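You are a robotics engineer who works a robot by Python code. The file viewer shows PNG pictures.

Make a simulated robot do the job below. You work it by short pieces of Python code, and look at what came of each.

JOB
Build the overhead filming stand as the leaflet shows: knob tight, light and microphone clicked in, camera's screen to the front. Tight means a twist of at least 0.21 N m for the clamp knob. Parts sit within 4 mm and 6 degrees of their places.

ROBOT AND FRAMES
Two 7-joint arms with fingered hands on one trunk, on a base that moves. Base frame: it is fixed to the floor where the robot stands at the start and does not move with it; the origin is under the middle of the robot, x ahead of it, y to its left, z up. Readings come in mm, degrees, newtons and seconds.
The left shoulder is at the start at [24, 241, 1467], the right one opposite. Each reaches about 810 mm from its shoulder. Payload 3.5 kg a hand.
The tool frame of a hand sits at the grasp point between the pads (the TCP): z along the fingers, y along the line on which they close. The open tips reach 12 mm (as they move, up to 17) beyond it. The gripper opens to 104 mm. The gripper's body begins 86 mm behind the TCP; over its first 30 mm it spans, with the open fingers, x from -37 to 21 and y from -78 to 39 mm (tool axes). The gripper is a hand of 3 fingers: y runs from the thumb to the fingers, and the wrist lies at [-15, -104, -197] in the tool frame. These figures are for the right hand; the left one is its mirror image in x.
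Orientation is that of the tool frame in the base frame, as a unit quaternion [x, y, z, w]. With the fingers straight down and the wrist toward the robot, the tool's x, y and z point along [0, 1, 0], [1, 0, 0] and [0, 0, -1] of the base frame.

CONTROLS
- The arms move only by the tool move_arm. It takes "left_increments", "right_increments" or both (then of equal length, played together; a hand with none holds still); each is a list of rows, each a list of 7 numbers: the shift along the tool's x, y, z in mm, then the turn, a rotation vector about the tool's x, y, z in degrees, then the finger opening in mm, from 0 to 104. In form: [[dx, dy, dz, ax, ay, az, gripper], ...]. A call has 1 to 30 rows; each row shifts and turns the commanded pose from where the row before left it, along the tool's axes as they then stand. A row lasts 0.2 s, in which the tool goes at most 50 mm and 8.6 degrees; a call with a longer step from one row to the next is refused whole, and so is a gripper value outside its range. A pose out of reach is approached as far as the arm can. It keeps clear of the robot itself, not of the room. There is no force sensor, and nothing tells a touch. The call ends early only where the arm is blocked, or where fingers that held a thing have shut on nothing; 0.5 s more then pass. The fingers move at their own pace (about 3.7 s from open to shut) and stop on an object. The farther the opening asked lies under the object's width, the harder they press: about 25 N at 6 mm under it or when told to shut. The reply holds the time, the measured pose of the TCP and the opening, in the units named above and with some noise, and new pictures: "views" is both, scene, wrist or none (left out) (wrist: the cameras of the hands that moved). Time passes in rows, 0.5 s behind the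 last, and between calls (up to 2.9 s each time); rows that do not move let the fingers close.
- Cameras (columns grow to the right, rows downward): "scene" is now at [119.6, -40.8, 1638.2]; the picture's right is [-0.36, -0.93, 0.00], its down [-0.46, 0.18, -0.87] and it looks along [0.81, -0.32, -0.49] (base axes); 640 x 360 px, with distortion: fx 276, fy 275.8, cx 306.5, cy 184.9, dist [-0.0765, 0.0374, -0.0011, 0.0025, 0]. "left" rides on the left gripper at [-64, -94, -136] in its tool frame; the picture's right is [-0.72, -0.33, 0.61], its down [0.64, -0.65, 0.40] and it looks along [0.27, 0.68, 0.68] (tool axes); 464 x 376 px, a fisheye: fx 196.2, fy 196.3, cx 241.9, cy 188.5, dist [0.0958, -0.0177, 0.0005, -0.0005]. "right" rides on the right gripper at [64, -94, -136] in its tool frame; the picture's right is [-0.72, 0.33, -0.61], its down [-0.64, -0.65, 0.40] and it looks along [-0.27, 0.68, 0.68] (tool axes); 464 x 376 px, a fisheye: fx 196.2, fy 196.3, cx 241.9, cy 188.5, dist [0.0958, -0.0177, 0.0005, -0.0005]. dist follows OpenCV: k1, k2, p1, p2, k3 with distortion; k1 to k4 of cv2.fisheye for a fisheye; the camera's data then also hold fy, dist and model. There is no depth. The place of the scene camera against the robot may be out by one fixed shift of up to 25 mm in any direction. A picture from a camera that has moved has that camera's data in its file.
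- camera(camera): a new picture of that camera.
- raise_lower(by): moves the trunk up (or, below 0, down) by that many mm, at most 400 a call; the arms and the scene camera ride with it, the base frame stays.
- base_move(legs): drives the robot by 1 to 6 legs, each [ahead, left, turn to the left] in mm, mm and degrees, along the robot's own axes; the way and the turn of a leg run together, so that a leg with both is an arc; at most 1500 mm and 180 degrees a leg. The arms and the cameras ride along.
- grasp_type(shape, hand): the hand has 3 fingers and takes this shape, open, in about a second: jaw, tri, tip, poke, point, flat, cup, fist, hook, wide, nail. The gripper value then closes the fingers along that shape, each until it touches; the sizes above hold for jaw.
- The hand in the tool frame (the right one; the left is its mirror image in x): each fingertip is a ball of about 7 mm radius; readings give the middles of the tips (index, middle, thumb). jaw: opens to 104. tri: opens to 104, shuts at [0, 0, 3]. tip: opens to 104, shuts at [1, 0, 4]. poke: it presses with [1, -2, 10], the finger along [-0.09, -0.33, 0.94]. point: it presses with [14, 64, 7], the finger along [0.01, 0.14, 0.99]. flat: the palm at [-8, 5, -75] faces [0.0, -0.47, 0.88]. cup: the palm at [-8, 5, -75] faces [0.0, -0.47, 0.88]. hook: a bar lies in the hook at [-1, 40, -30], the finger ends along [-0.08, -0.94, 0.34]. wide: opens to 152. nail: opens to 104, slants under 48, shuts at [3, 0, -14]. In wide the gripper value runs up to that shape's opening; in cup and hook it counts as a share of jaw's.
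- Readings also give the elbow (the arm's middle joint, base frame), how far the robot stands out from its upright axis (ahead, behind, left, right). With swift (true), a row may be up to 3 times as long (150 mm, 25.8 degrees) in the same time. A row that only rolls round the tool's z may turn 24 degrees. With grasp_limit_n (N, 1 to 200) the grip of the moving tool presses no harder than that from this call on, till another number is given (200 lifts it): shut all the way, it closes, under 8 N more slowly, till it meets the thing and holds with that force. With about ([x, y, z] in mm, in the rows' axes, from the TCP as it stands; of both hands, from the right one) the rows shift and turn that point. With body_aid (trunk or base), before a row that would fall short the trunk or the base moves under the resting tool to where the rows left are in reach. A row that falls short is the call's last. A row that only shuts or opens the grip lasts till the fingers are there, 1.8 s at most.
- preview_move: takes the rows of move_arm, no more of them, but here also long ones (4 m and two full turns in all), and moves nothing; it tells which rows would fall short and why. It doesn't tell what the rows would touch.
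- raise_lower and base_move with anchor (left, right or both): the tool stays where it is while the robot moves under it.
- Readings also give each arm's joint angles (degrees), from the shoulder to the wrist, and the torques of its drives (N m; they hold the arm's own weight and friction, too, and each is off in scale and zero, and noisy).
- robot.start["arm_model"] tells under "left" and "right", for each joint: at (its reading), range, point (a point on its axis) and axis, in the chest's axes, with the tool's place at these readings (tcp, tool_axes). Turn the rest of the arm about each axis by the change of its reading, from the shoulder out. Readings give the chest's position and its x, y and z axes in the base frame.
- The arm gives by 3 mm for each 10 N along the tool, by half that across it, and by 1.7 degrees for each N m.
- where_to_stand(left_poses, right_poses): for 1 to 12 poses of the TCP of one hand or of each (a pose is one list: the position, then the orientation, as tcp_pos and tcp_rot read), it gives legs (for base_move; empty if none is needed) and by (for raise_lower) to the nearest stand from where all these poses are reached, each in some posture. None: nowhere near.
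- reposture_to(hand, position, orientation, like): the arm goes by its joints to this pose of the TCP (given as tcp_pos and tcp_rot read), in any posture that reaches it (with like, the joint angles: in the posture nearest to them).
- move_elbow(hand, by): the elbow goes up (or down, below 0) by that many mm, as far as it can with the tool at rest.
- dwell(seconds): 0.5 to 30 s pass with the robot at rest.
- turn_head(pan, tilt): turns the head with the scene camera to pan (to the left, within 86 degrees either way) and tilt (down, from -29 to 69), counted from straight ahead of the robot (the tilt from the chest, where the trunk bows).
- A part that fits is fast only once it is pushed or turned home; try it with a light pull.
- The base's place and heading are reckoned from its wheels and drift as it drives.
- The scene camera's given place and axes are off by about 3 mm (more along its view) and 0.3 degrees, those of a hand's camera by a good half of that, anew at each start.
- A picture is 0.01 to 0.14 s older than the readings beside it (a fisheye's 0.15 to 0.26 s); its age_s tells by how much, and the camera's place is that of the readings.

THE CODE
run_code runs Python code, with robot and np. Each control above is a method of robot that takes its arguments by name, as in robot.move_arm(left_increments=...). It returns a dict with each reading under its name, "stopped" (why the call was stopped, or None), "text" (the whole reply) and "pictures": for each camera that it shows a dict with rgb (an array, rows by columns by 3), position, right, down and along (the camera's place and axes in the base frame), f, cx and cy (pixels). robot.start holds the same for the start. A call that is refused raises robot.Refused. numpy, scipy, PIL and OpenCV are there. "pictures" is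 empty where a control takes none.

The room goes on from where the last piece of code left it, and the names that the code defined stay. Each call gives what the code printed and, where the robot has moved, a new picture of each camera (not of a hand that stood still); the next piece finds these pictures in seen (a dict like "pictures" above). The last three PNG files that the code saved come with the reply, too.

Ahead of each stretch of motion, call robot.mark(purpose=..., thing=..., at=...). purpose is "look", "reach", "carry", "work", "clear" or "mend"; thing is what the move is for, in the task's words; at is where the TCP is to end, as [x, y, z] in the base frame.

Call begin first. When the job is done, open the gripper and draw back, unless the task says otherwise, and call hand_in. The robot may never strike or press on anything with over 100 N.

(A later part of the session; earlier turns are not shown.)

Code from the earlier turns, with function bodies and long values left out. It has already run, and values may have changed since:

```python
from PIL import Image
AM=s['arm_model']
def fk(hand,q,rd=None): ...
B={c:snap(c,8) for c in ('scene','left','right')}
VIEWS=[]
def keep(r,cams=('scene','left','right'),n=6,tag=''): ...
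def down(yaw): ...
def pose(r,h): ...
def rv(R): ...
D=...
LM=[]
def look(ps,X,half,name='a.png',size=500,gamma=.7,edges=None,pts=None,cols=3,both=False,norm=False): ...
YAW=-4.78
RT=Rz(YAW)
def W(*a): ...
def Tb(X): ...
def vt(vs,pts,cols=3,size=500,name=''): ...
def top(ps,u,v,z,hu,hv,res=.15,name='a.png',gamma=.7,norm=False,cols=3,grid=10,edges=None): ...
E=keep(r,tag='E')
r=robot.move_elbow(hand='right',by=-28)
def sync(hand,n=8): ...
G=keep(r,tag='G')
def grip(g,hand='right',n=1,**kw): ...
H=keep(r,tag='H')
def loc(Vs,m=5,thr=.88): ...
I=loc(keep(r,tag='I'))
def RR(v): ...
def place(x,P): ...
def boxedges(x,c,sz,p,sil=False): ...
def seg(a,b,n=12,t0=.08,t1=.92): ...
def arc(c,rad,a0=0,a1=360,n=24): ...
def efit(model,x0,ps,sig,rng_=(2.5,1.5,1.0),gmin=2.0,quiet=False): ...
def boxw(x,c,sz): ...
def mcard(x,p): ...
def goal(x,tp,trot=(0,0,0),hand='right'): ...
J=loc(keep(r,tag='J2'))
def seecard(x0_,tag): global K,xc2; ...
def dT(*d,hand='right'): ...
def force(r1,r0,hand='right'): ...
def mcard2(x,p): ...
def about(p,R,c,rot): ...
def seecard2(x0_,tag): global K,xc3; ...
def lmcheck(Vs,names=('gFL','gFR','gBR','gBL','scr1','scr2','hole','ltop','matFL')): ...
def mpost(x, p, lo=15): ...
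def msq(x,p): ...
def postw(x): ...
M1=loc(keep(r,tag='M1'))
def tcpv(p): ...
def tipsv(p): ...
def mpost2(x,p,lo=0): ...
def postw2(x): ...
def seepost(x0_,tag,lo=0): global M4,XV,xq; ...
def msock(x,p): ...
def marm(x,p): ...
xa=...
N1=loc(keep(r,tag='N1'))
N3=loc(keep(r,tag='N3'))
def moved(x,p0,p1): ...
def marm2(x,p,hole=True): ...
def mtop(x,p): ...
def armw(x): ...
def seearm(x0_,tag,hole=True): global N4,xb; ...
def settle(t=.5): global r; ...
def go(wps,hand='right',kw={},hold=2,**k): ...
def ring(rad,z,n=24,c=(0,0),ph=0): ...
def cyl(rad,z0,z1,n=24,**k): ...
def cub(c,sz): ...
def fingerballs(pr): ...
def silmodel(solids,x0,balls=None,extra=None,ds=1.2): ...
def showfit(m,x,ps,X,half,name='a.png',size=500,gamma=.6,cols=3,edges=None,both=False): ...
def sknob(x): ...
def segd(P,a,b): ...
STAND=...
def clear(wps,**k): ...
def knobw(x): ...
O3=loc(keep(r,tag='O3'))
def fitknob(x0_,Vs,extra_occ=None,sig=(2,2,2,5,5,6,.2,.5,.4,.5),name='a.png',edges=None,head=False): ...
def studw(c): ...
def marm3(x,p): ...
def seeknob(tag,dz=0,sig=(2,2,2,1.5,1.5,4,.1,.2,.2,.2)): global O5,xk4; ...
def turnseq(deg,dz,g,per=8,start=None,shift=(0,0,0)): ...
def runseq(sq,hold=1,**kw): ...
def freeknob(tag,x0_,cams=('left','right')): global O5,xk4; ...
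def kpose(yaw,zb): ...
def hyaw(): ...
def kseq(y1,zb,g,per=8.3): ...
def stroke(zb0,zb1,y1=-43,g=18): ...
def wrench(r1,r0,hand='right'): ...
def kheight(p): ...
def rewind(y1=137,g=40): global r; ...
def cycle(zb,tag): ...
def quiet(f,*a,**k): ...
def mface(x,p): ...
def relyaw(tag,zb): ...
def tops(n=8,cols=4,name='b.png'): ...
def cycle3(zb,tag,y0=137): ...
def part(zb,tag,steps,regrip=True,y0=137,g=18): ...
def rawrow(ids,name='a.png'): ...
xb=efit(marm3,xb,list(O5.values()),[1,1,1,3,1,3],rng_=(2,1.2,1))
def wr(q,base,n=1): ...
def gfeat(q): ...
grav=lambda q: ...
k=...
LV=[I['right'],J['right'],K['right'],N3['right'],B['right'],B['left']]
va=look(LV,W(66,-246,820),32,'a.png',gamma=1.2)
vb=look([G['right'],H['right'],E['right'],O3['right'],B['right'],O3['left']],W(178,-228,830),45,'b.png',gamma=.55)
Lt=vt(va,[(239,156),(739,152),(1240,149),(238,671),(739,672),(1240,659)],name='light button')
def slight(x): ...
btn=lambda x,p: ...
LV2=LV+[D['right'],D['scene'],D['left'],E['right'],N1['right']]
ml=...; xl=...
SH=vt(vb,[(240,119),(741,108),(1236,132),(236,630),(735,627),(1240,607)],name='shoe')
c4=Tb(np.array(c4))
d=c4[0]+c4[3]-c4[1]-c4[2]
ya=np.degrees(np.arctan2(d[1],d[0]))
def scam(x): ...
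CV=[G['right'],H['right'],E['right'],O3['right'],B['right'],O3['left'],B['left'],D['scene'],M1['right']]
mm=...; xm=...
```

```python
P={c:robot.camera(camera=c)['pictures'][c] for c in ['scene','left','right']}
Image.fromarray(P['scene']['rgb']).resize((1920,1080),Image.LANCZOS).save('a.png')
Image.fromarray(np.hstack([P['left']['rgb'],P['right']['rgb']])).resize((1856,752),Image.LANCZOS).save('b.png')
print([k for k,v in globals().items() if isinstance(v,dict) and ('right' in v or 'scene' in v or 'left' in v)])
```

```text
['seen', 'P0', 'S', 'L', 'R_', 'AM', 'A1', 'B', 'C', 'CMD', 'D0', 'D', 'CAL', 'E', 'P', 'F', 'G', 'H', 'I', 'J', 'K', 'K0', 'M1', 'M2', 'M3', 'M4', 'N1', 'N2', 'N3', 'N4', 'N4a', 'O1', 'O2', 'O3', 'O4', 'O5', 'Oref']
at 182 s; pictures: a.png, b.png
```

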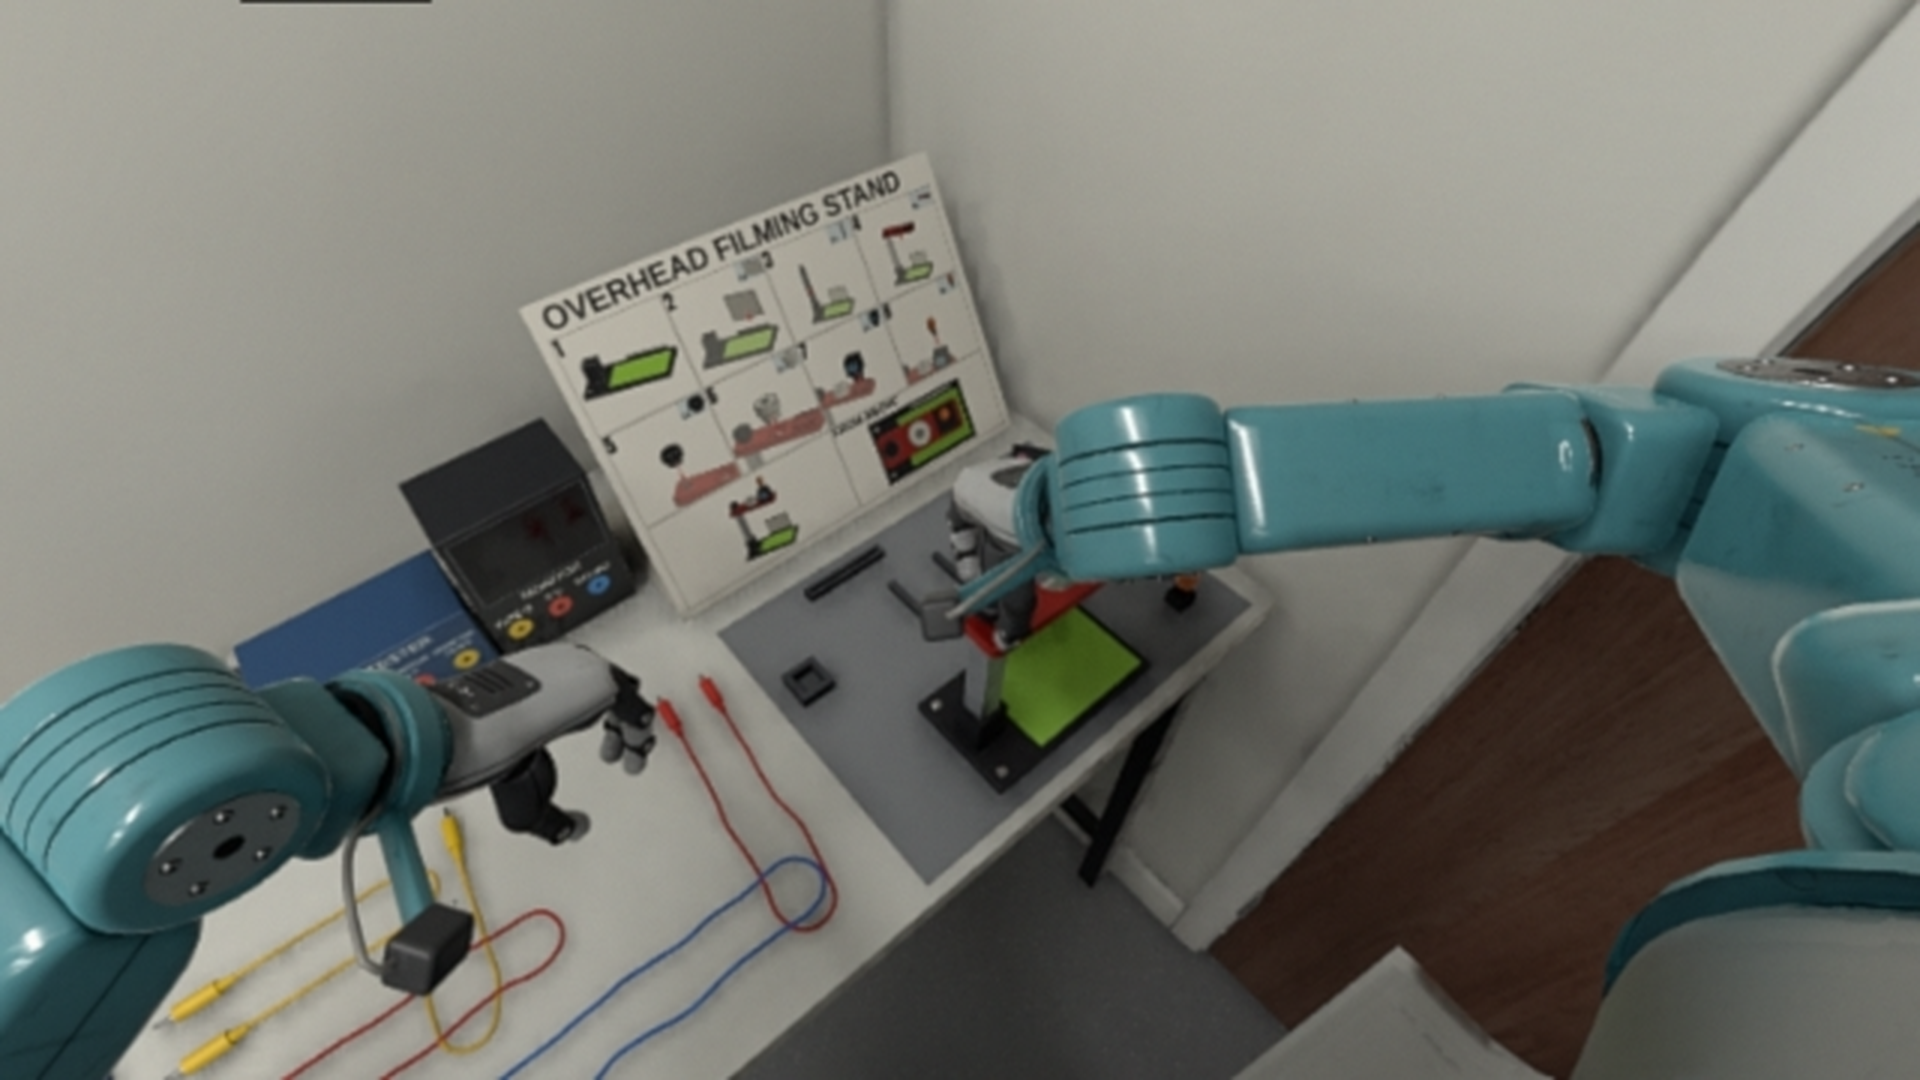

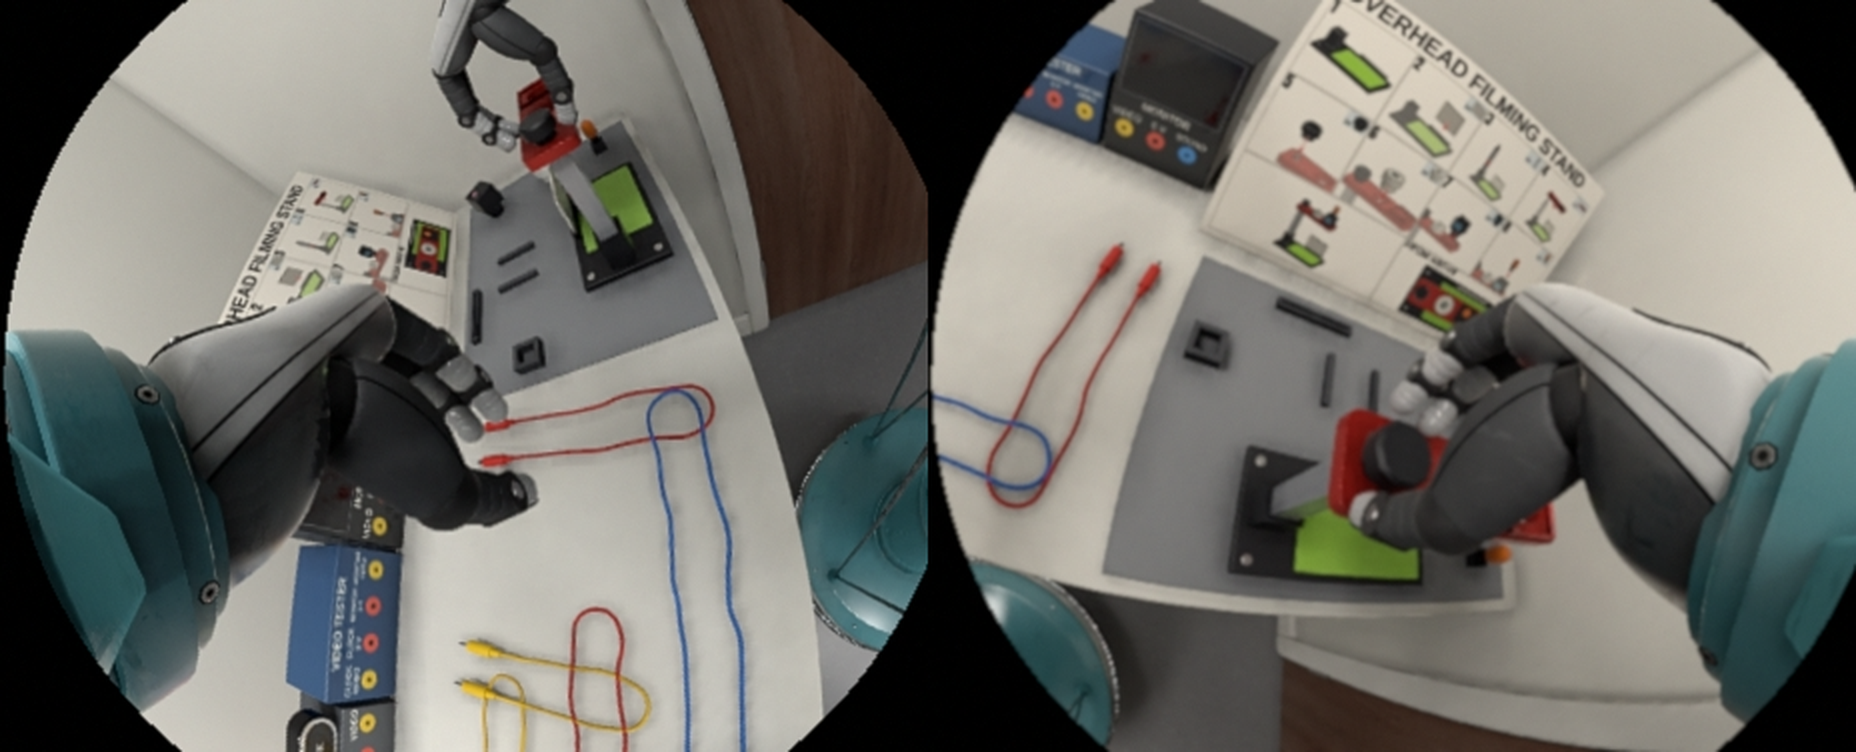

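```python
for p in VIEWS: print(p['id'],p['tag'],p['cam'],Tb(p['position']).round(), end=' | ')
print()
vs=look([I['right'],J['right'],K['right'],N3['right'],B['right'],O3['left']],W(-17,-245,832),45,'a.png')
vs2=look([I['right'],J['right'],K['right'],H['right'],B['right'],B['scene']],W(67.5,-245.7,820),45,'b.png')
```

```text
0 B scene [-247.  243. 1607.] | 1 B left [-126.  141. 1198.] | 2 B right [-167. -118. 1185.] | 3 C scene [-236.  241. 1508.] | 4 C left [-126.  141. 1199.] | 5 C right [-166. -118. 1186.] | 6 D0 scene [-236.  241. 1508.] | 7 D0 left [ -52.  317. 1207.] | 8 D0 right [ -17.   -2. 1193.] | 9 D scene [-220.  238. 1428.] | 10 D left [ -52.  317. 1128.] | 11 D right [ -18.   -3. 1114.] | 12 E scene [-220.  238. 1426.] | 13 E left [ -53.  317. 1128.] | 14 E right [  69.   23. 1078.] | 15 F right [-149.  -80. 1059.] | 16 G scene [-219.  238. 1427.] | 17 G left [ -52.  317. 1128.] | 18 G right [ 117.   39. 1021.] | 19 H scene [-219.  238. 1427.] | 20 H left [ -52.  317. 1128.] | 21 H right [118.  38. 986.] | 22 I scene [-219.  238. 1427.] | 23 I left [ -52.  317. 1128.] | 24 I right [ -44.  -45. 1017.] | 25 J scene [-219.  238. 1427.] | 26 J left [ -52.  317. 1128.] | 27 J right [ -57.  -44. 1004.] | 28 J2 scene [-219.  238. 1427.] | 29 J2 left [ -52.  317. 1128.] | 30 J2 right [ -57.  -44. 1004.] | 31 K scene [-219.  238. 1427.] | 32 K left [ -52.  317. 1128.] | 33 K right [-58. -46. 998.] | 34 K2 scene [-220.  238. 1427.] | 35 K2 left [ -52.  317. 1128.] | 36 K2 right [-57. -46. 994.] | 37 K3 scene [-219.  238. 1427.] | 38 K3 left [ -52.  317. 1128.] | 39 K3 right [-59. -43. 988.] | 40 K4 scene [-220.  238. 1427.] | 41 K4 left [ -52.  317. 1128.] | 42 K4 right [-59. -41. 982.] | 43 M1 scene [-219.  238. 1427.] | 44 M1 left [ -52.  317. 1128.] | 45 M1 right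 [  39.  137. 1088.] | 46 M2 scene [-219.  238. 1427.] | 47 M2 left [ -52.  317. 1128.] | 48 M2 right [  40.  139. 1081.] | 49 M3 scene [-219.  238. 1427.] | 50 M3 left [ -52.  317. 1128.] | 51 M3 right [  41.  138. 1111.] | 52 M4 scene [-219.  238. 1427.] | 53 M4 left [ -52.  317. 1128.] | 54 M4 right [ -93.   64. 1141.] | 55 M5 scene [-219.  238. 1427.] | 56 M5 left [ -52.  317. 1128.] | 57 M5 right [ -96.   64. 1132.] | 58 M6 scene [-220.  238. 1427.] | 59 M6 left [ -52.  317. 1128.] | 60 M6 right [ -96.   64. 1127.] | 61 M7 scene [-219.  238. 1427.] | 62 M7 left [ -52.  317. 1128.] | 63 M7 right [ -97.   64. 1124.] | 64 M8 scene [-220.  238. 1428.] | 65 M8 left [ -52.  317. 1128.] | 66 M8 right [ -96.   66. 1087.] | 67 N1 scene [-219.  238. 1427.] | 68 N1 left [ -52.  317. 1128.] | 69 N1 right [ 48.  -8. 984.] | 70 N2 scene [-219.  238. 1427.] | 71 N2 left [ -52.  317. 1128.] | 72 N2 right [ 50.  -9. 955.] | 73 N3 scene [-219.  238. 1428.] | 74 N3 left [ -52.  317. 1128.] | 75 N3 right [  -6.    3. 1123.] | 76 N4 scene [-219.  238. 1427.] | 77 N4 left [ -52.  317. 1128.] | 78 N4 right [ -93.   14. 1132.] | 79 N4b scene [-219.  238. 1427.] | 80 N4b left [ -52.  317. 1128.] | 81 N4b right [ -93.   14. 1132.] | 82 N4c scene [-219.  238. 1428.] | 83 N4c left [ -52.  317. 1128.] | 84 N4c right [ -94.   14. 1131.] | 85 N5 scene [-219.  238. 1428.] | 86 N5 left [ -52.  317. 1128.] | 87 N5 right [ -92.   14. 1115.] | 88 N6 scene [-219.  238. 1428.] | 89 N6 left [ -52.  317. 1128.] | 90 N6 right [ -92.   14. 1109.] | 91 N7 scene [-219.  238. 1428.] | 92 N7 left [ -52.  317. 1128.] | 93 N7 right [ -92.   14. 1102.] | 94 N8 scene [-219.  238. 1427.] | 95 N8 left [ -52.  317. 1128.] | 96 N8 right [ -91.   14. 1102.] | 97 O1 scene [-219.  238. 1427.] | 98 O1 left [ -52.  317. 1128.]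 | 99 O1 right [143. 166. 980.] | 100 O2 scene [-219.  238. 1427.] | 101 O2 left [ -52.  317. 1128.] | 102 O2 right [139. 165. 956.] | 103 O3 scene [-219.  238. 1428.] | 104 O3 left [ -52.  317. 1128.] | 105 O3 right [ -39.   37. 1149.] | 106 O4 scene [-219.  238. 1428.] | 107 O4 left [ -52.  317. 1128.] | 108 O4 right [ -30. -124. 1138.] | 109 O5 scene [-219.  238. 1428.] | 110 O5 left [ -52.  317. 1128.] | 111 O5 right [ -30. -123. 1136.] | 112 O6 scene [-219.  238. 1428.] | 113 O6 left [ -52.  317. 1128.] | 114 O6 right [ -29. -123. 1130.] | 115 O7 scene [-220.  238. 1428.] | 116 O7 left [ -52.  317. 1128.] | 117 O7 right [ -29. -122. 1127.] | 118 O8 scene [-220.  239. 1428.] | 119 O8 left [ -53.  317. 1127.] | 120 O8 right [ -42.  103. 1127.] | 121 O9 scene [-219.  238. 1428.] | 122 O9 left [ -52.  317. 1128.] | 123 O9 right [ -40.  102. 1125.] | 124 O10 scene [-219.  238. 1428.] | 125 O10 left [ -52.  317. 1128.] | 126 O10 right [  26. -120. 1132.] | 127 O11 scene [-219.  238. 1427.] | 128 O11 left [ -52.  317. 1128.] | 129 O11 right [ -23.  103. 1129.] | 130 O12 scene [-219.  238. 1428.] | 131 O12 left [ -52.  317. 1128.] | 132 O12 right [ -21.  102. 1128.] | 133 O13 scene [-219.  238. 1428.] | 134 O13 left [ -52.  317. 1128.] | 135 O13 right [ -23.  103. 1131.] | 136 O14_0 scene [-219.  238. 1428.] | 137 O14_0 left [ -52.  317. 1128.] | 138 O14_0 right [ -23.  103. 1130.] | 139 O14_1 scene [-219.  238. 1428.] | 140 O14_1 left [ -52.  317. 1128.] | 141 O14_1 right [ -22.  104. 1131.] | 142 O15 right [  26. -120. 1129.] | 143 O15 right [ -81.  -84. 1129.] | 144 O15 right [-104.   27. 1129.] | 145 O15 right [ -20.  103. 1128.] | 146 O15e scene [-219.  238. 1427.] | 147 O15e left [ -52.  317. 1128.] | 148 O15e right [ -21.  104. 1129.] | 149 O15f scene [-219.  238. 1427.]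 | 150 O15f left [ -52.  317. 1128.] | 151 O15f right [ -22.  103. 1129.] | 152 O16 right [  26. -118. 1129.] | 153 O16 right [ -65. -101. 1128.] | 154 O16 right [-111.  -22. 1128.] | 155 O16e scene [-219.  238. 1428.] | 156 O16e left [ -52.  317. 1128.] | 157 O16e right [-111.  -23. 1128.] | 158 O16 right [ -91.   56. 1129.] | 159 O16 right [ -23.  102. 1129.] | 160 O16f scene [-219.  238. 1426.] | 161 O16f left [ -52.  317. 1128.] | 162 O16f right [ -23.  102. 1129.] | 163 O17 right [  27. -119. 1129.] | 164 O17 right [ -64.  -99. 1128.] | 165 O17 right [-111.  -20. 1129.] | 166 O17e scene [-220.  238. 1428.] | 167 O17e left [ -52.  317. 1128.] | 168 O17e right [-111.  -21. 1128.] | 169 O17 right [-111.    7. 1128.] | 170 O17 right [-105.   34. 1127.] | 171 O17 right [ -87.   61. 1128.] | 172 O17f scene [-218.  239. 1427.] | 173 O17f left [ -52.  318. 1126.] | 174 O17f right [ -89.   61. 1128.] | 175 O18 scene [-219.  238. 1427.] | 176 O18 left [ -53.  317. 1127.] | 177 O18 right [ -91.   57. 1128.] | 178 O19 right [ -90.   59. 1126.] | 179 O19 right [ -81.   69. 1126.] | 180 O19 right [ -75.   75. 1126.] | 181 O19 right [ -72.   79. 1126.] | 182 O19 right [ -66.   84. 1126.] | 183 O19 right [ -58.   88. 1127.] | 184 O20 scene [-219.  238. 1427.] | 185 O20 left [ -53.  317. 1127.] | 186 O20 right [ -57.   89. 1127.] | 
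at 182 s; pictures: a.png, b.png
```

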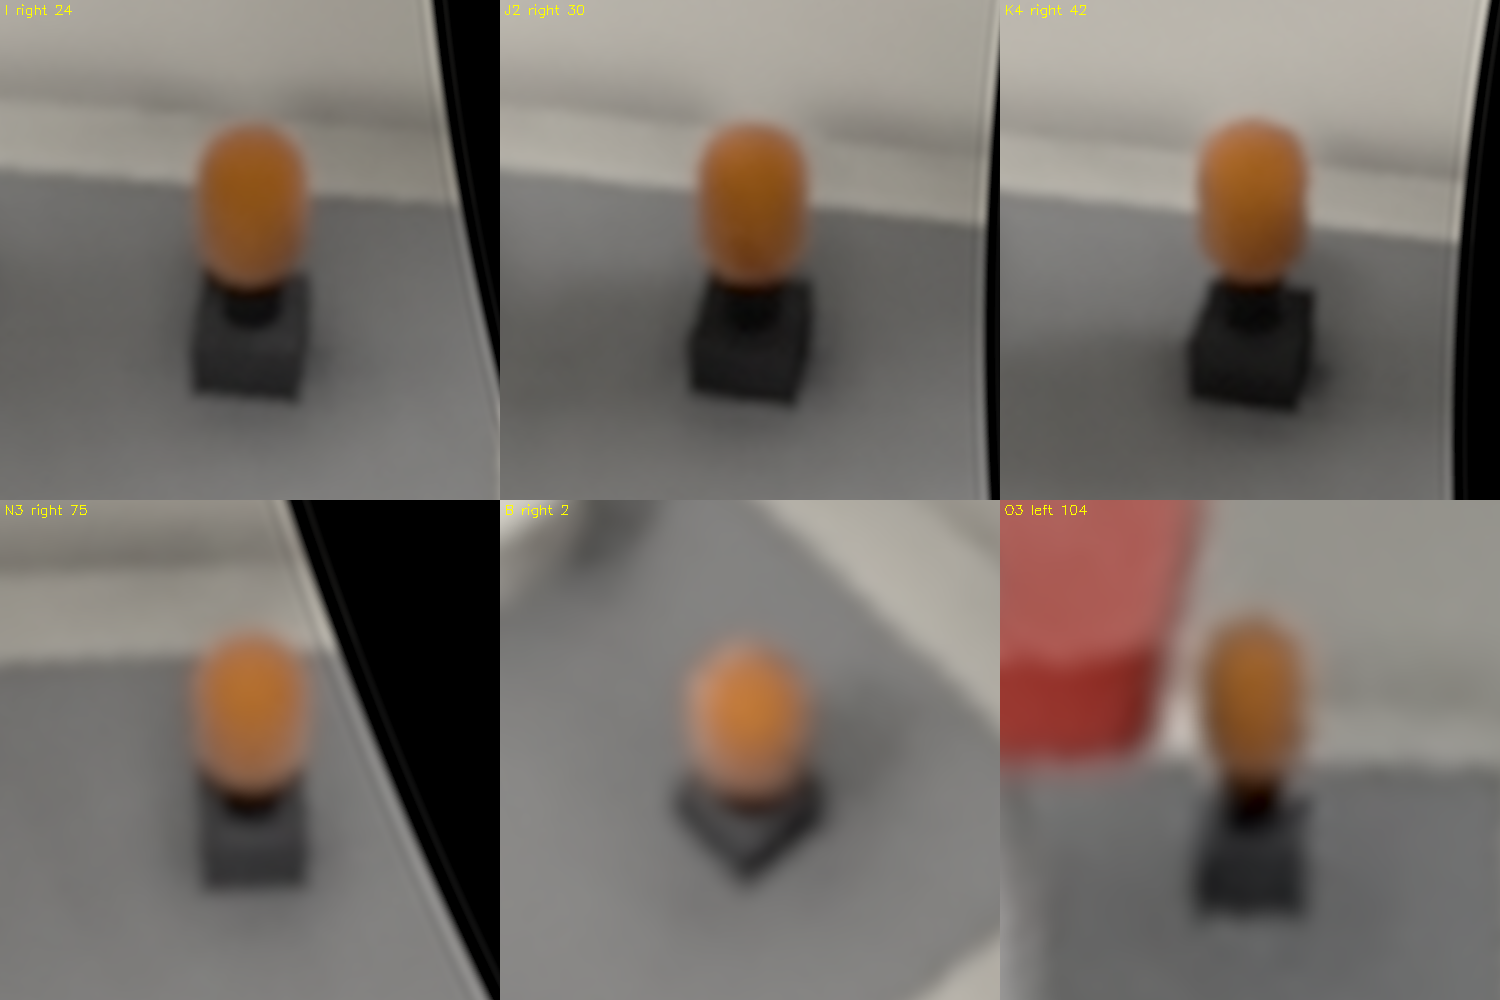

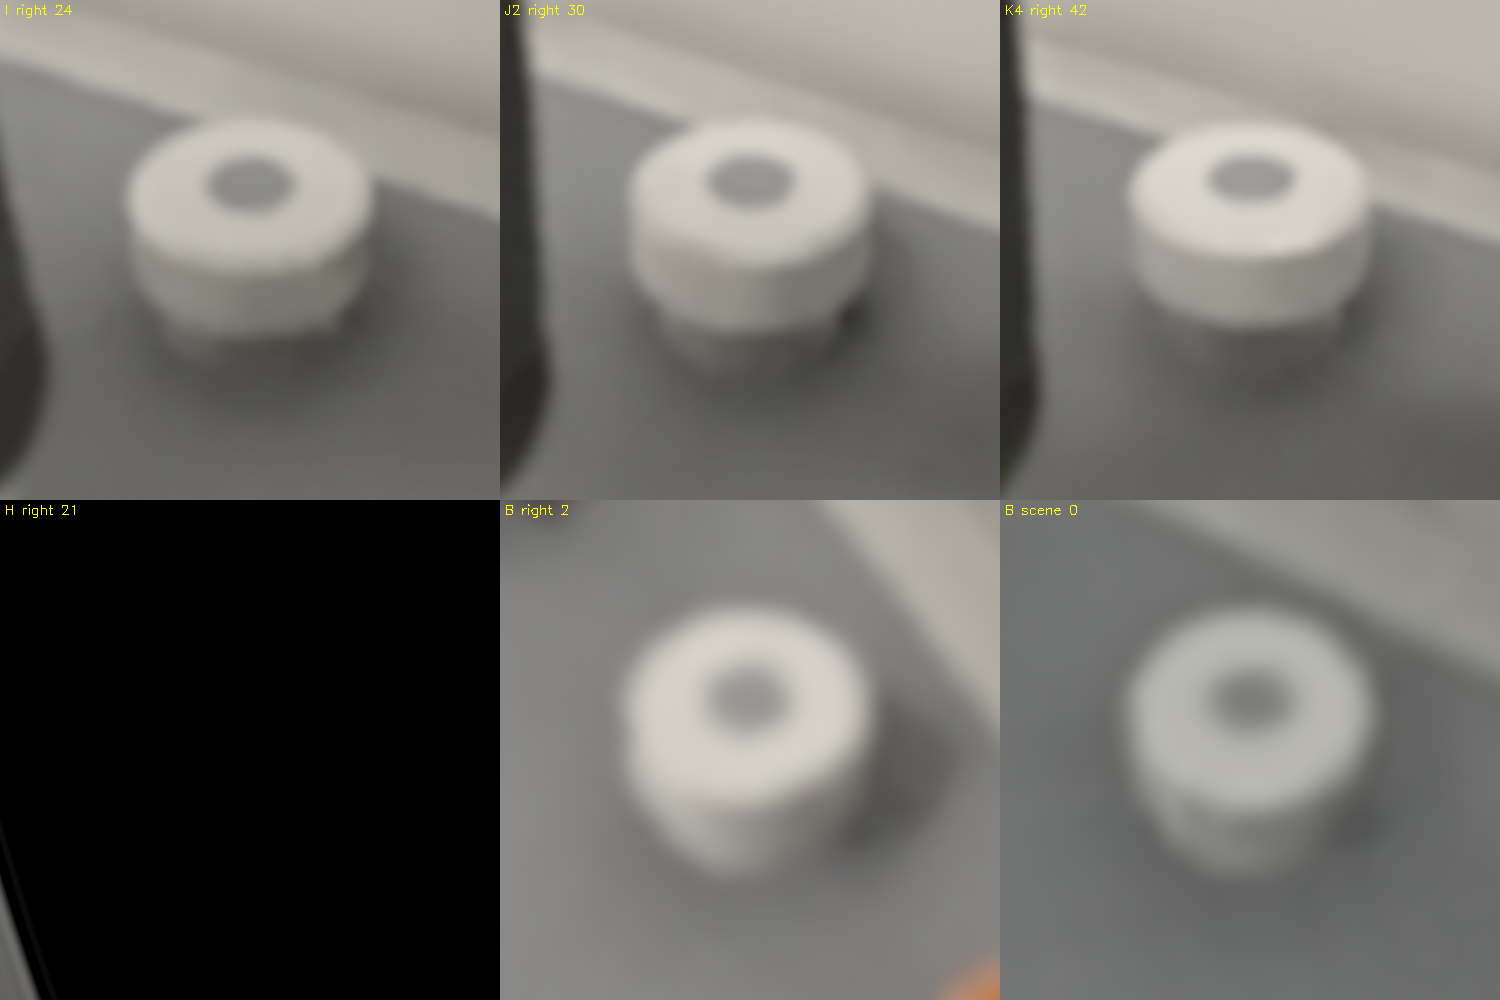

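```python
STAND+= [[2+14*np.cos(a),-8+14*np.sin(a),997] for a in np.linspace(0,6.28,8)]
STAND+= [[u,v,980] for u in (-24,0,24) for v in (-98,-122,-146)]
print('shoulder',Tb(fk('right',r['right_joint angles'],r)[2][1]), np.array(AM['right']['range']))
for psi in [20,10,0,-50,-65,-80]:
    print('psi',psi)
    Rg=down(YAW+psi)
    clear([(W(2,-6,1022),None,44),(W(40,-200,1020),down(YAW+(psi-24)/2),60),(W(67.6,-245.7,950),Rg,62),(W(67.6,-245.7,829),Rg,62)],step=40)
```

```text
shoulder [-338.97   68.12 1287.38] [[ -66.  170.]
 [ -23.  147.]
 [-147.  147.]
 [   2.  144.]
 [-164.  164.]
 [-115.  115.]
 [-172.  172.]]
psi 20
0 [   2.   -6. 1011.] [ 50.  63. -61. 139.  32. -92.  82.] e0.0 stand [191. 181.  64. 176.   8.  10.] left 154 wall 99
2 [  15.  -73. 1021.] [ 50.  76. -58. 132.  42. -71.  66.] e0.0 stand [199. 189.  86. 161.  36.  35.] left 216 wall 76
4 [  30. -151. 1021.] [ 50.  84. -57. 117.  58. -52.  40.] e0.0 stand [203. 193.  91. 167.  45.  29.] left 295 wall 71
6 [  46. -211. 1004.] [ 50.  82. -57.  99.  80. -43.   5.] e0.0 stand [199. 189.  94. 155.  74.  59.] left 363 wall 64
8 [  64. -239.  959.] [ 48.  73. -55.  79.  99. -46. -33.] e0.0 stand [184. 174.  85. 123.  97.  92.] left 408 wall 11
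10 [  68. -246.  888.] [ 44.  64. -54.  65. 105. -43. -50.] e0.0 stand [143. 133.  68.  76.  93. 104.] left 414 wall -1
12 [  68. -246.  829.] [ 41.  55. -53.  52. 109. -42. -61.] e0.0 stand [110. 104.  76.  56.  95. 109.] left 417 wall -1
psi 10
0 [   2.   -6. 1010.] [ 50.  63. -61. 139.  32. -92.  82.] e0.0 stand [190. 180.  63. 176.   7.  10.] left 154 wall 99
2 [  14.  -68. 1021.] [ 50.  75. -58. 133.  41. -74.  69.] e0.0 stand [198. 188.  84. 162.  36.  35.] left 208 wall 78
4 [  28. -140. 1021.] [ 50.  83. -57. 121.  53. -56.  49.] e0.0 stand [204. 194.  91. 161.  43.  31.] left 277 wall 72
6 [  44. -206. 1009.] [ 50.  83. -57. 104.  70. -45.  21.] e0.0 stand [199. 189.  96. 159.  74.  52.] left 345 wall 72
8 [  64. -240.  956.] [ 48.  74. -57.  83.  91. -41. -18.] e0.0 stand [173. 163.  83. 112. 103.  88.] left 390 wall 25
10 [  68. -246.  885.] [ 43.  66. -57.  71.  96. -36. -31.] e0.0 stand [128. 118.  67.  57.  99.  98.] left 392 wall 16
12 [  68. -246.  829.] [ 39.  59. -56.  60. 101. -33. -42.] e0.0 stand [ 98.  89.  73.  34. 103. 101.] left 396 wall 16
psi 0
0 [   2.   -6. 1011.] [ 50.  63. -61. 139.  32. -92.  82.] e0.0 stand [191. 181.  64. 176.   8.  10.] left 154 wall 99
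2 [  15.  -74. 1021.] [ 50.  75. -58. 133.  41. -74.  69.] e0.0 stand [198. 188.  86. 160.  35.  35.] left 210 wall 78
4 [  31. -152. 1020.] [ 50.  83. -57. 119.  52. -57.  51.] e0.0 stand [203. 193.  91. 161.  46.  29.] left 281 wall 72
6 [  49. -216.  996.] [ 49.  81. -58. 101.  67. -45.  24.] e0.0 stand [187. 177.  90. 144.  83.  55.] left 344 wall 73
8 [  68. -246.  928.] [ 46.  72. -60.  82.  81. -36.  -3.] e0.0 stand [146. 136.  73.  81. 115.  87.] left 374 wall 34
10 [  68. -246.  849.] [ 41.  64. -61.  70.  84. -28. -12.] e0.0 stand [ 92.  82.  64.  18. 107.  92.] left 373 wall 34
11 [  68. -246.  829.] [ 40.  61. -61.  66.  86. -26. -16.] e0.0 stand [ 83.  73.  66.  13. 110.  94.] left 376 wall 34
psi -50
0 [   2.   -6. 1011.] [ 50.  63. -61. 139.  32. -92.  82.] e0.0 stand [191. 181.  64. 176.   8.  10.] left 154 wall 99
2 [  15.  -74. 1021.] [ 51.  72. -57. 133.  38. -83.  78.] e0.0 stand [194. 184.  86. 158.  33.  35.] left 196 wall 82
4 [  31. -152. 1020.] [ 50.  77. -56. 122.  43. -73.  72.] e0.0 stand [201. 191.  91. 152.  46.  30.] left 253 wall 75
6 [  49. -216.  996.] [ 50.  75. -56. 108.  42. -68.  70.] e0.0 stand [174. 164.  86. 143.  93.  36.] left 298 wall 77
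8 [  68. -246.  928.] [ 46.  67. -59.  94.  35. -65.  76.] e0.0 stand [109.  99.  62.  80. 133.  51.] left 312 wall 49
10 [  68. -246.  849.] [ 41.  60. -61.  82.  28. -56.  80.] e0.0 stand [ 33.  23.  20.  13. 127.  55.] left 311 wall 49
11 [  68. -246.  829.] [ 40.  58. -62.  79.  26. -53.  80.] e0.0 stand [ 16.   6.   9.   7. 132.  54.] left 314 wall 49
psi -65
0 [   2.   -6. 1011.] [ 50.  63. -61. 139.  32. -92.  82.] e0.0 stand [190. 180.  64. 176.   8.  10.] left 154 wall 99
2 [  15.  -72. 1021.] [ 51.  70. -57. 133.  38. -86.  80.] e0.0 stand [193. 183.  84. 158.  32.  32.] left 190 wall 84
4 [  30. -148. 1021.] [ 51.  75. -56. 123.  41. -79.  77.] e0.0 stand [200. 190.  91. 151.  44.  29.] left 244 wall 77
6 [  46. -210. 1005.] [ 51.  74. -55. 110.  41. -77.  78.] e0.0 stand [183. 173.  90. 151.  90.  33.] left 290 wall 79
8 [  64. -239.  959.] [ 50.  65. -57.  97.  35. -79.  86.] e0.0 stand [136. 126.  74. 116. 123.  44.] left 312 wall 50
10 [  68. -246.  887.] [ 45.  59. -60.  86.  29. -72.  90.] e0.0 stand [ 66.  56.  33.  62. 127.  56.] left 312 wall 43
12 [  68. -246.  829.] [ 42.  53. -62.  77.  25. -65.  92.] e0.0 stand [  9.  -1.  -3.  38. 134.  47.] left 312 wall 43
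psi -80
0 [   2.   -6. 1011.] [ 50.  63. -61. 139.  32. -92.  82.] e0.0 stand [190. 180.  64. 176.   8.  10.] left 154 wall 99
2 [  15.  -72. 1021.] [ 51.  69. -57. 133.  37. -88.  82.] e0.0 stand [192. 182.  85. 158.  32.  31.] left 187 wall 85
4 [  30. -149. 1021.] [ 51.  73. -55. 122.  40. -84.  82.] e0.0 stand [196. 186.  91. 151.  45.  29.] left 240 wall 80
6 [  45. -208. 1008.] [ 51.  71. -55. 110.  39. -84.  84.] e0.0 stand [186. 176.  91. 155.  90.  30.] left 288 wall 82
8 [  58. -230.  974.] [ 51.  64. -56.  99.  35. -88.  92.] e0.0 stand [152. 142.  76. 135. 111.  36.] left 310 wall 57
10 [  68. -246.  927.] [ 50.  57. -58.  87.  31. -87.  98.] e0.0 stand [104.  94.  57. 112. 135.  49.] left 310 wall 40
12 [  68. -246.  849.] [ 45.  50. -60.  76.  26. -77. 101.] e0.0 stand [ 27.  17.   5.  71. 130.  46.] left 299 wall 40
13 [  68. -246.  829.] [ 45.  48. -61.  72.  25. -75. 102.] e0.0 stand [  7.  -3.  -7.  69. 134.  44.] left 299 wall 40
at 182 s; pictures: none, as the robot has not moved
```

```python
print(r['right_fingertips'],r['right_opening'])
sync('right')
Rg=down(YAW+5);pg=W(xl[0],xl[1],829.5)-Rg@np.array([-1.8,1.8,0])
robot.mark(purpose='reach',thing='light',at=pg.round(1).tolist())
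wps=[(W(2,-6,1026),None,44),(W(45,-205,1020),down(YAW-2),62),(pg+[0,0,130],Rg,62),(pg+[0,0,45],Rg,62)]
clear(wps,step=40,blend=20)
go(wps,step=40,blend=20)
Q1=loc(keep(r,tag='Q1'))
```

```text
[[6.9, 30.3, 4.1], [-11.0, 29.2, 4.2], [-1.2, -30.7, 2.9]] 44.0
sync right [-0.05 -0.02  0.2 ] [-0.03 -0.03 -0.05] rms 1.24
0 [   2.   -6. 1012.] [ 50.  63. -61. 139.  32. -92.  82.] e0.0 stand [191. 181.  65. 177.   8.  11.] left 154 wall 99
2 [  16.  -70. 1024.] [ 51.  76. -57. 133.  42. -73.  67.] e0.0 stand [201. 191.  87. 164.  40.  37.] left 213 wall 77
4 [  33. -148. 1022.] [ 50.  83. -57. 118.  57. -53.  42.] e0.0 stand [204. 194.  92. 166.  48.  30.] left 290 wall 72
6 [  51. -216. 1003.] [ 50.  81. -57.  99.  77. -44.   9.] e0.0 stand [198. 188.  97. 153.  82.  62.] left 360 wall 64
8 [  66. -244.  934.] [ 47.  73. -58.  81.  88. -38. -14.] e0.0 stand [155. 145.  75.  91. 112.  90.] left 384 wall 27
10 [  66. -244.  874.] [ 42.  67. -59.  73.  90. -32. -20.] e0.0 stand [113. 103.  63.  42.  99.  93.] left 381 wall 27
t 184.6 stopped None {"right joints allow a turn about the tool's z of": [0.0, -50.0]}
right at [ 768.5 -648.1  874.7] err [1.15 0.12 0.2 ] rot err [ 0.08 -0.08 -0.22] open 60.4 elbow [418.3, -585.9, 1187.6]
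  q [43.4, 66.9, -61.1, 73.1, 90.5, -31.1, -20.0] tau [7.0, 7.41, 5.73, 0.31, -0.09, 0.59, -0.12] tips [[6.1, 38.1, 4.2], [-10.7, 37.8, 4.2], [-0.8, -38.9, 3.1]] chest [432.1, -65.7, 1288.8]
  T [  66.76 -243.89  874.7 ] cmd [  65.62 -244.1   874.5 ] errT [1.13 0.21 0.2 ]
loc scene 32 [ 0.02  0.05 -0.16 -0.   -0.   -0.  ] 0.04
loc left 24 [ 0.05 -0.01 -0.31  0.08  0.04  0.08] 0.09
loc right 16 [-0.41 -0.04 -0.51  0.08  0.04  0.05] 0.13
at 185 s; pictures: scene, right
```

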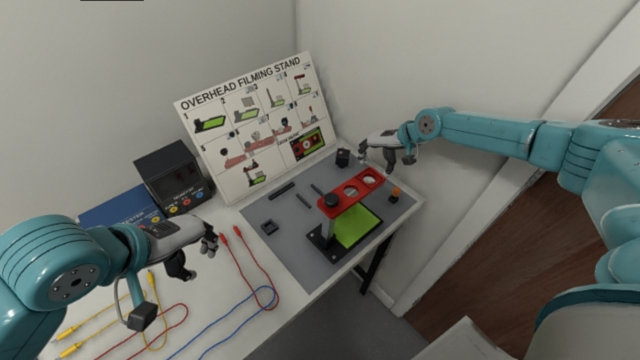

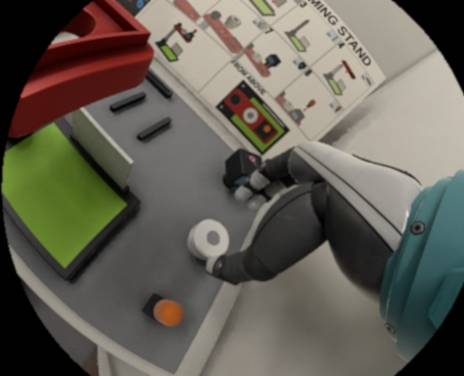

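```python
ml=silmodel(slight,xl,balls=fingerballs(Q1['right']),extra=btn)
xl1=efit(ml,xl,[I['right'],J['right'],K['right'],B['right'],Q1['right']],[2,2,.05,.01,.01,.01,1,1,1,1,1,1])
showfit(ml,xl1,[Q1['right']],W(xl[0],xl[1],825),50,'a.png',both=True,size=700)
print(tcpv(Q1['right']),tipsv(Q1['right']))
look([Q1['scene'],Q1['left'],Q1['right']],W(0,-120,975),75,'b.png',edges=armw(xb),both=True,cols=2,size=600);
```

```text
efit [  67.62 -245.76  802.43   -0.     -0.     -0.     20.86   15.76   32.18   14.84   32.78    7.6 ] sd [0.07 0.08 0.05 0.01 0.01 0.01 0.06 0.22 0.13 0.12 0.12 0.06] 
    [(99, 107, 0.1), (96, 104, 0.15), (96, 106, 0.15), (53, 55, 0.24), (109, 110, 0.15)]
(array([ 768.28, -647.56,  874.94]), array([[-0.,  1.,  0.],
       [ 1.,  0.,  0.],
       [ 0.,  0., -1.]])) [[ 806.39 -641.45  870.87]
 [ 806.09 -658.25  870.83]
 [ 729.39 -648.36  871.71]]
at 185 s; pictures: a.png, b.png
```

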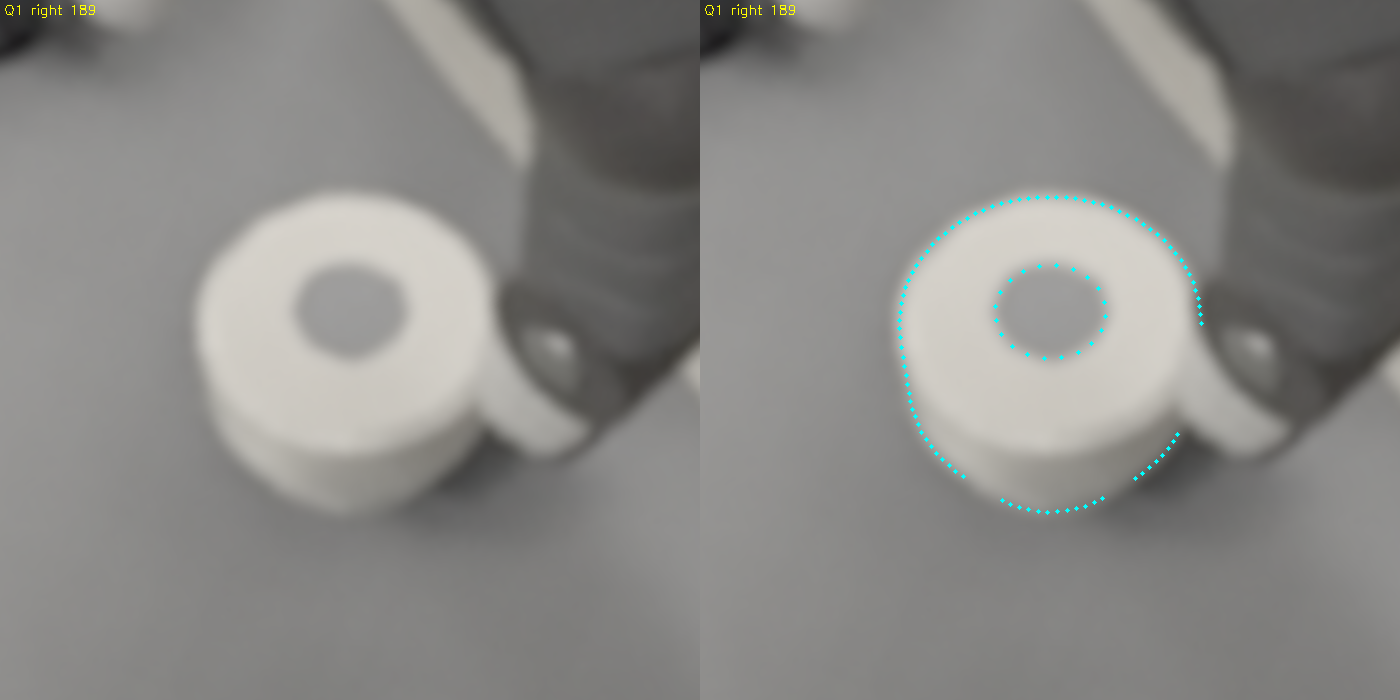

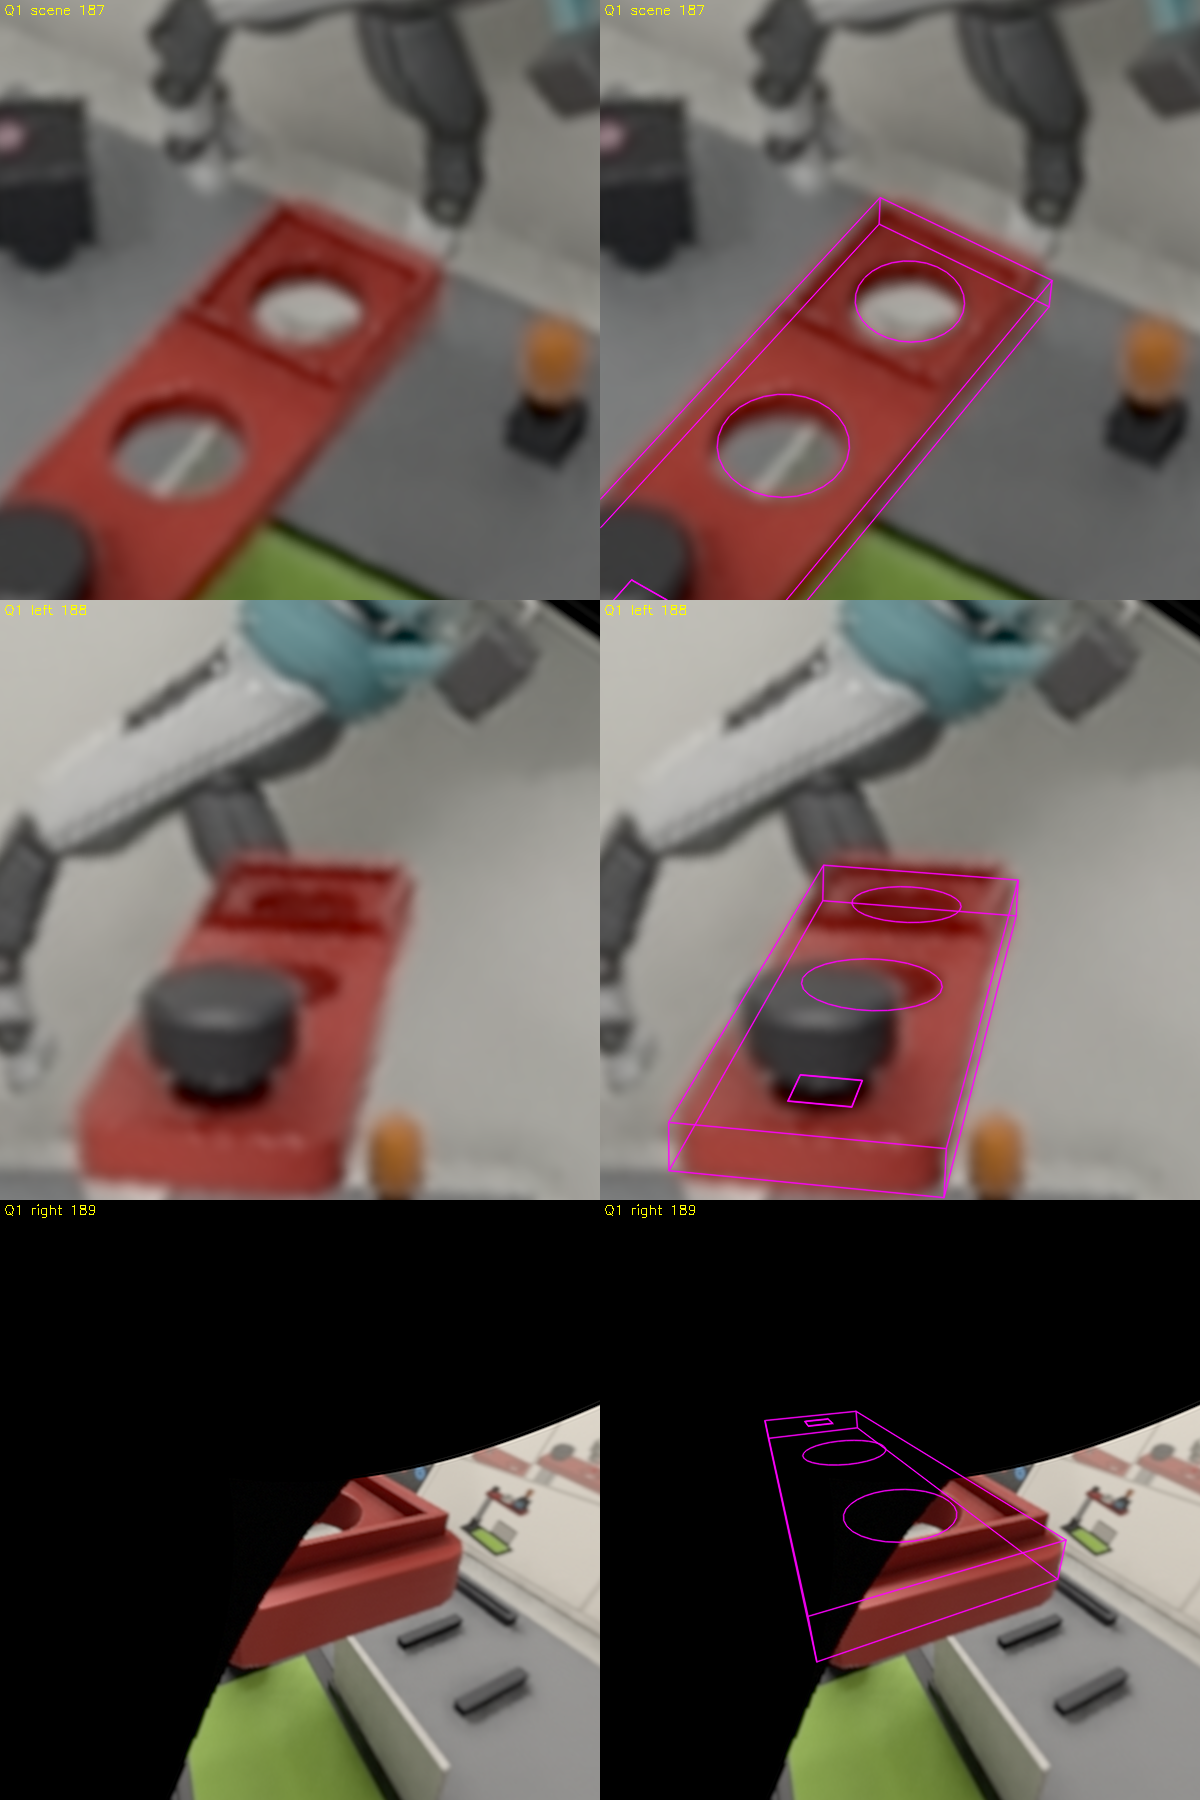

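```python
for i in [45,48,51,54,69,72,75,78,99,102,105,108,111]:
    p=VIEWS[i];print(p['tag'],p['rd']['right_opening'],p['rd']['right_fingertips'],rv(RT.T@pose(p['rd'],'right')[1]@down(YAW).T@RT))
xl=xl1
print(xa)
xb1=efit(marm3,[2.3,-8.4,974,0,0,-1.25],[Q1['scene']],[1,1,.3,.5,.5,3])
```

```text
M1 42.6 [[5.7, 28.8, 3.0], [-10.6, 28.5, 4.1], [-0.9, -29.0, 3.3]] [-0.16 -0.01 -0.16]
M2 19.3 [[6.4, 14.7, 2.6], [-10.9, 17.3, 2.8], [0.2, -13.4, 1.4]] [-0.08 -0.08 -0.16]
M3 18.5 [[6.5, 14.8, 4.0], [-10.9, 17.3, 2.8], [0.2, -13.4, 1.4]] [ 0.    0.   -0.16]
M4 18.8 [[6.5, 14.8, 4.0], [-10.9, 17.3, 2.8], [0.2, -13.4, 1.4]] [ 0.15 -1.53 -3.25]
N1 68.8 [[6.2, 43.3, 3.9], [-10.5, 43.3, 2.5], [0.4, -43.8, 3.0]] [0.24 0.09 0.16]
N2 44.0 [[5.5, 30.8, 3.9], [-11.3, 31.4, 3.9], [-0.3, -29.8, 3.4]] [0.16 0.01 0.16]
N3 42.8 [[5.5, 30.8, 3.9], [-11.3, 31.4, 3.9], [-0.3, -29.8, 3.4]] [0.24 0.09 0.16]
N4 42.8 [[5.5, 30.8, 3.9], [-11.3, 31.4, 3.9], [-0.3, -29.8, 3.4]] [-1.8   0.41  0.48]
O1 39.1 [[6.4, 27.0, 3.8], [-11.2, 27.1, 3.7], [0.5, -28.2, 3.4]] [ -0.09   0.24 -33.17]
O2 25.6 [[5.5, 19.2, 3.7], [-11.5, 20.1, 3.2], [-0.1, -18.2, 2.0]] [ -0.09   0.24 -33.17]
O3 23.2 [[7.1, 19.0, 3.6], [-10.5, 20.1, 3.4], [0.1, -18.1, 1.9]] [ 0.08  0.08 20.05]
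O4 23.5 [[4.4, 19.2, 3.7], [-11.0, 19.0, 3.4], [0.1, -18.1, 1.9]] [  4.17  -0.95 105.19]
O5 23.6 [[5.5, 18.7, 3.1], [-10.6, 20.0, 3.4], [0.4, -17.6, 2.2]] [  4.16  -0.95 105.08]
[ 141.77  -26.58  823.58   -0.09    0.56    0.23   11.58   52.33  -57.81   31.44 -113.75   27.47   10.91]
efit [  2.16  -8.11 973.9    0.2    0.78  -1.43] sd [0.3  0.39 0.29 0.32 0.37 0.32] 
    [(82, 94, 0.15)]
at 185 s; pictures: none, as the robot has not moved
```

```python
xb=xb1
Rg=RT@RR([0,-1,0])@RT.T@down(YAW+5);pg=W(xl[0]-.5,xl[1]-.5,829.6)-Rg@np.array([-1.8,1.2,0])
go([(pg,Rg,56)],step=18)
print(Tb(tipsv(loc(keep(r,('right',),tag='Q2a'))['right'])))
grip(31,n=2)
for l in LM:
    if l.get('name')=='ltop': l['until']=len(VIEWS)-1;print('ltop off')
Q2=loc(keep(r,tag='Q2'))
ml=silmodel(slight,xl,balls=fingerballs(Q2['right']),extra=btn)
xl2=efit(ml,xl,[Q2['right']],[2,2,.3,3,3,.01]+[.01]*6)
showfit(ml,xl2,[Q2['right']],W(xl[0],xl[1],825),50,'a.png',both=True,size=700);print(LM[0].keys())
```

```text
t 185.9 stopped None {"right joints allow a turn about the tool's z of": [0.0, -40.0]}
right at [ 767.9 -649.7  829.5] err [ 0.44 -1.   -0.08] rot err [0.24 0.19 0.43] open 56.0 elbow [431.6, -574.5, 1158.3]
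  q [39.3, 60.9, -59.0, 64.3, 96.4, -27.8, -31.0] tau [7.5, 8.33, 4.9, 0.54, -0.02, 0.44, -0.16] tips [[5.8, 34.7, 3.8], [-11.2, 35.3, 3.7], [0.4, -36.1, 3.3]] chest [432.1, -65.7, 1288.8]
  T [  66.29 -245.53  829.5 ] cmd [  65.77 -244.57  829.58] errT [ 0.52 -0.95 -0.08]
loc right 14 [-0.98  0.03  0.35  0.02 -0.1  -0.04] 0.14
[[ 100.11 -235.59  825.18]
 [ 102.34 -252.46  825.23]
 [  30.15 -247.77  824.73]]
t 187.2 stopped None {"right joints allow a turn about the tool's z of": [0.0, -40.0]}
right at [ 767.9 -649.7  829.4] err [ 0.44 -1.   -0.18] rot err [0.24 0.19 0.27] open 33.9 elbow [431.6, -574.5, 1158.3]
  q [39.3, 60.9, -59.0, 64.3, 96.3, -27.8, -30.8] tau [7.9, 7.75, 5.36, 0.64, 0.14, 0.55, -0.14] tips [[5.9, 23.6, 3.4], [-11.0, 25.0, 3.0], [-0.5, -24.4, 2.5]] chest [432.1, -65.7, 1288.8]
ltop off
loc scene 32 [ 0.02  0.07 -0.16 -0.01 -0.   -0.  ] 0.04
loc left 24 [-0.03 -0.   -0.32  0.09  0.05  0.08] 0.09
loc right 13 [-0.42 -0.46  0.52  0.05 -0.1  -0.05] 0.15
efit [  69.84 -246.3   802.76    1.31   -0.62   -0.     20.86   15.76   32.18   14.84   32.78    7.6 ] sd [0.25 0.15 0.23 0.39 0.36 0.01 0.01 0.01 0.01 0.01 0.01 0.01] 
    [(94, 98, 0.15)]
dict_keys(['name', 'X', 'ex', 'ey', 'h', 'ref', 'T', 'n', 'sd'])
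at 187 s; pictures: scene, right, a.png
```

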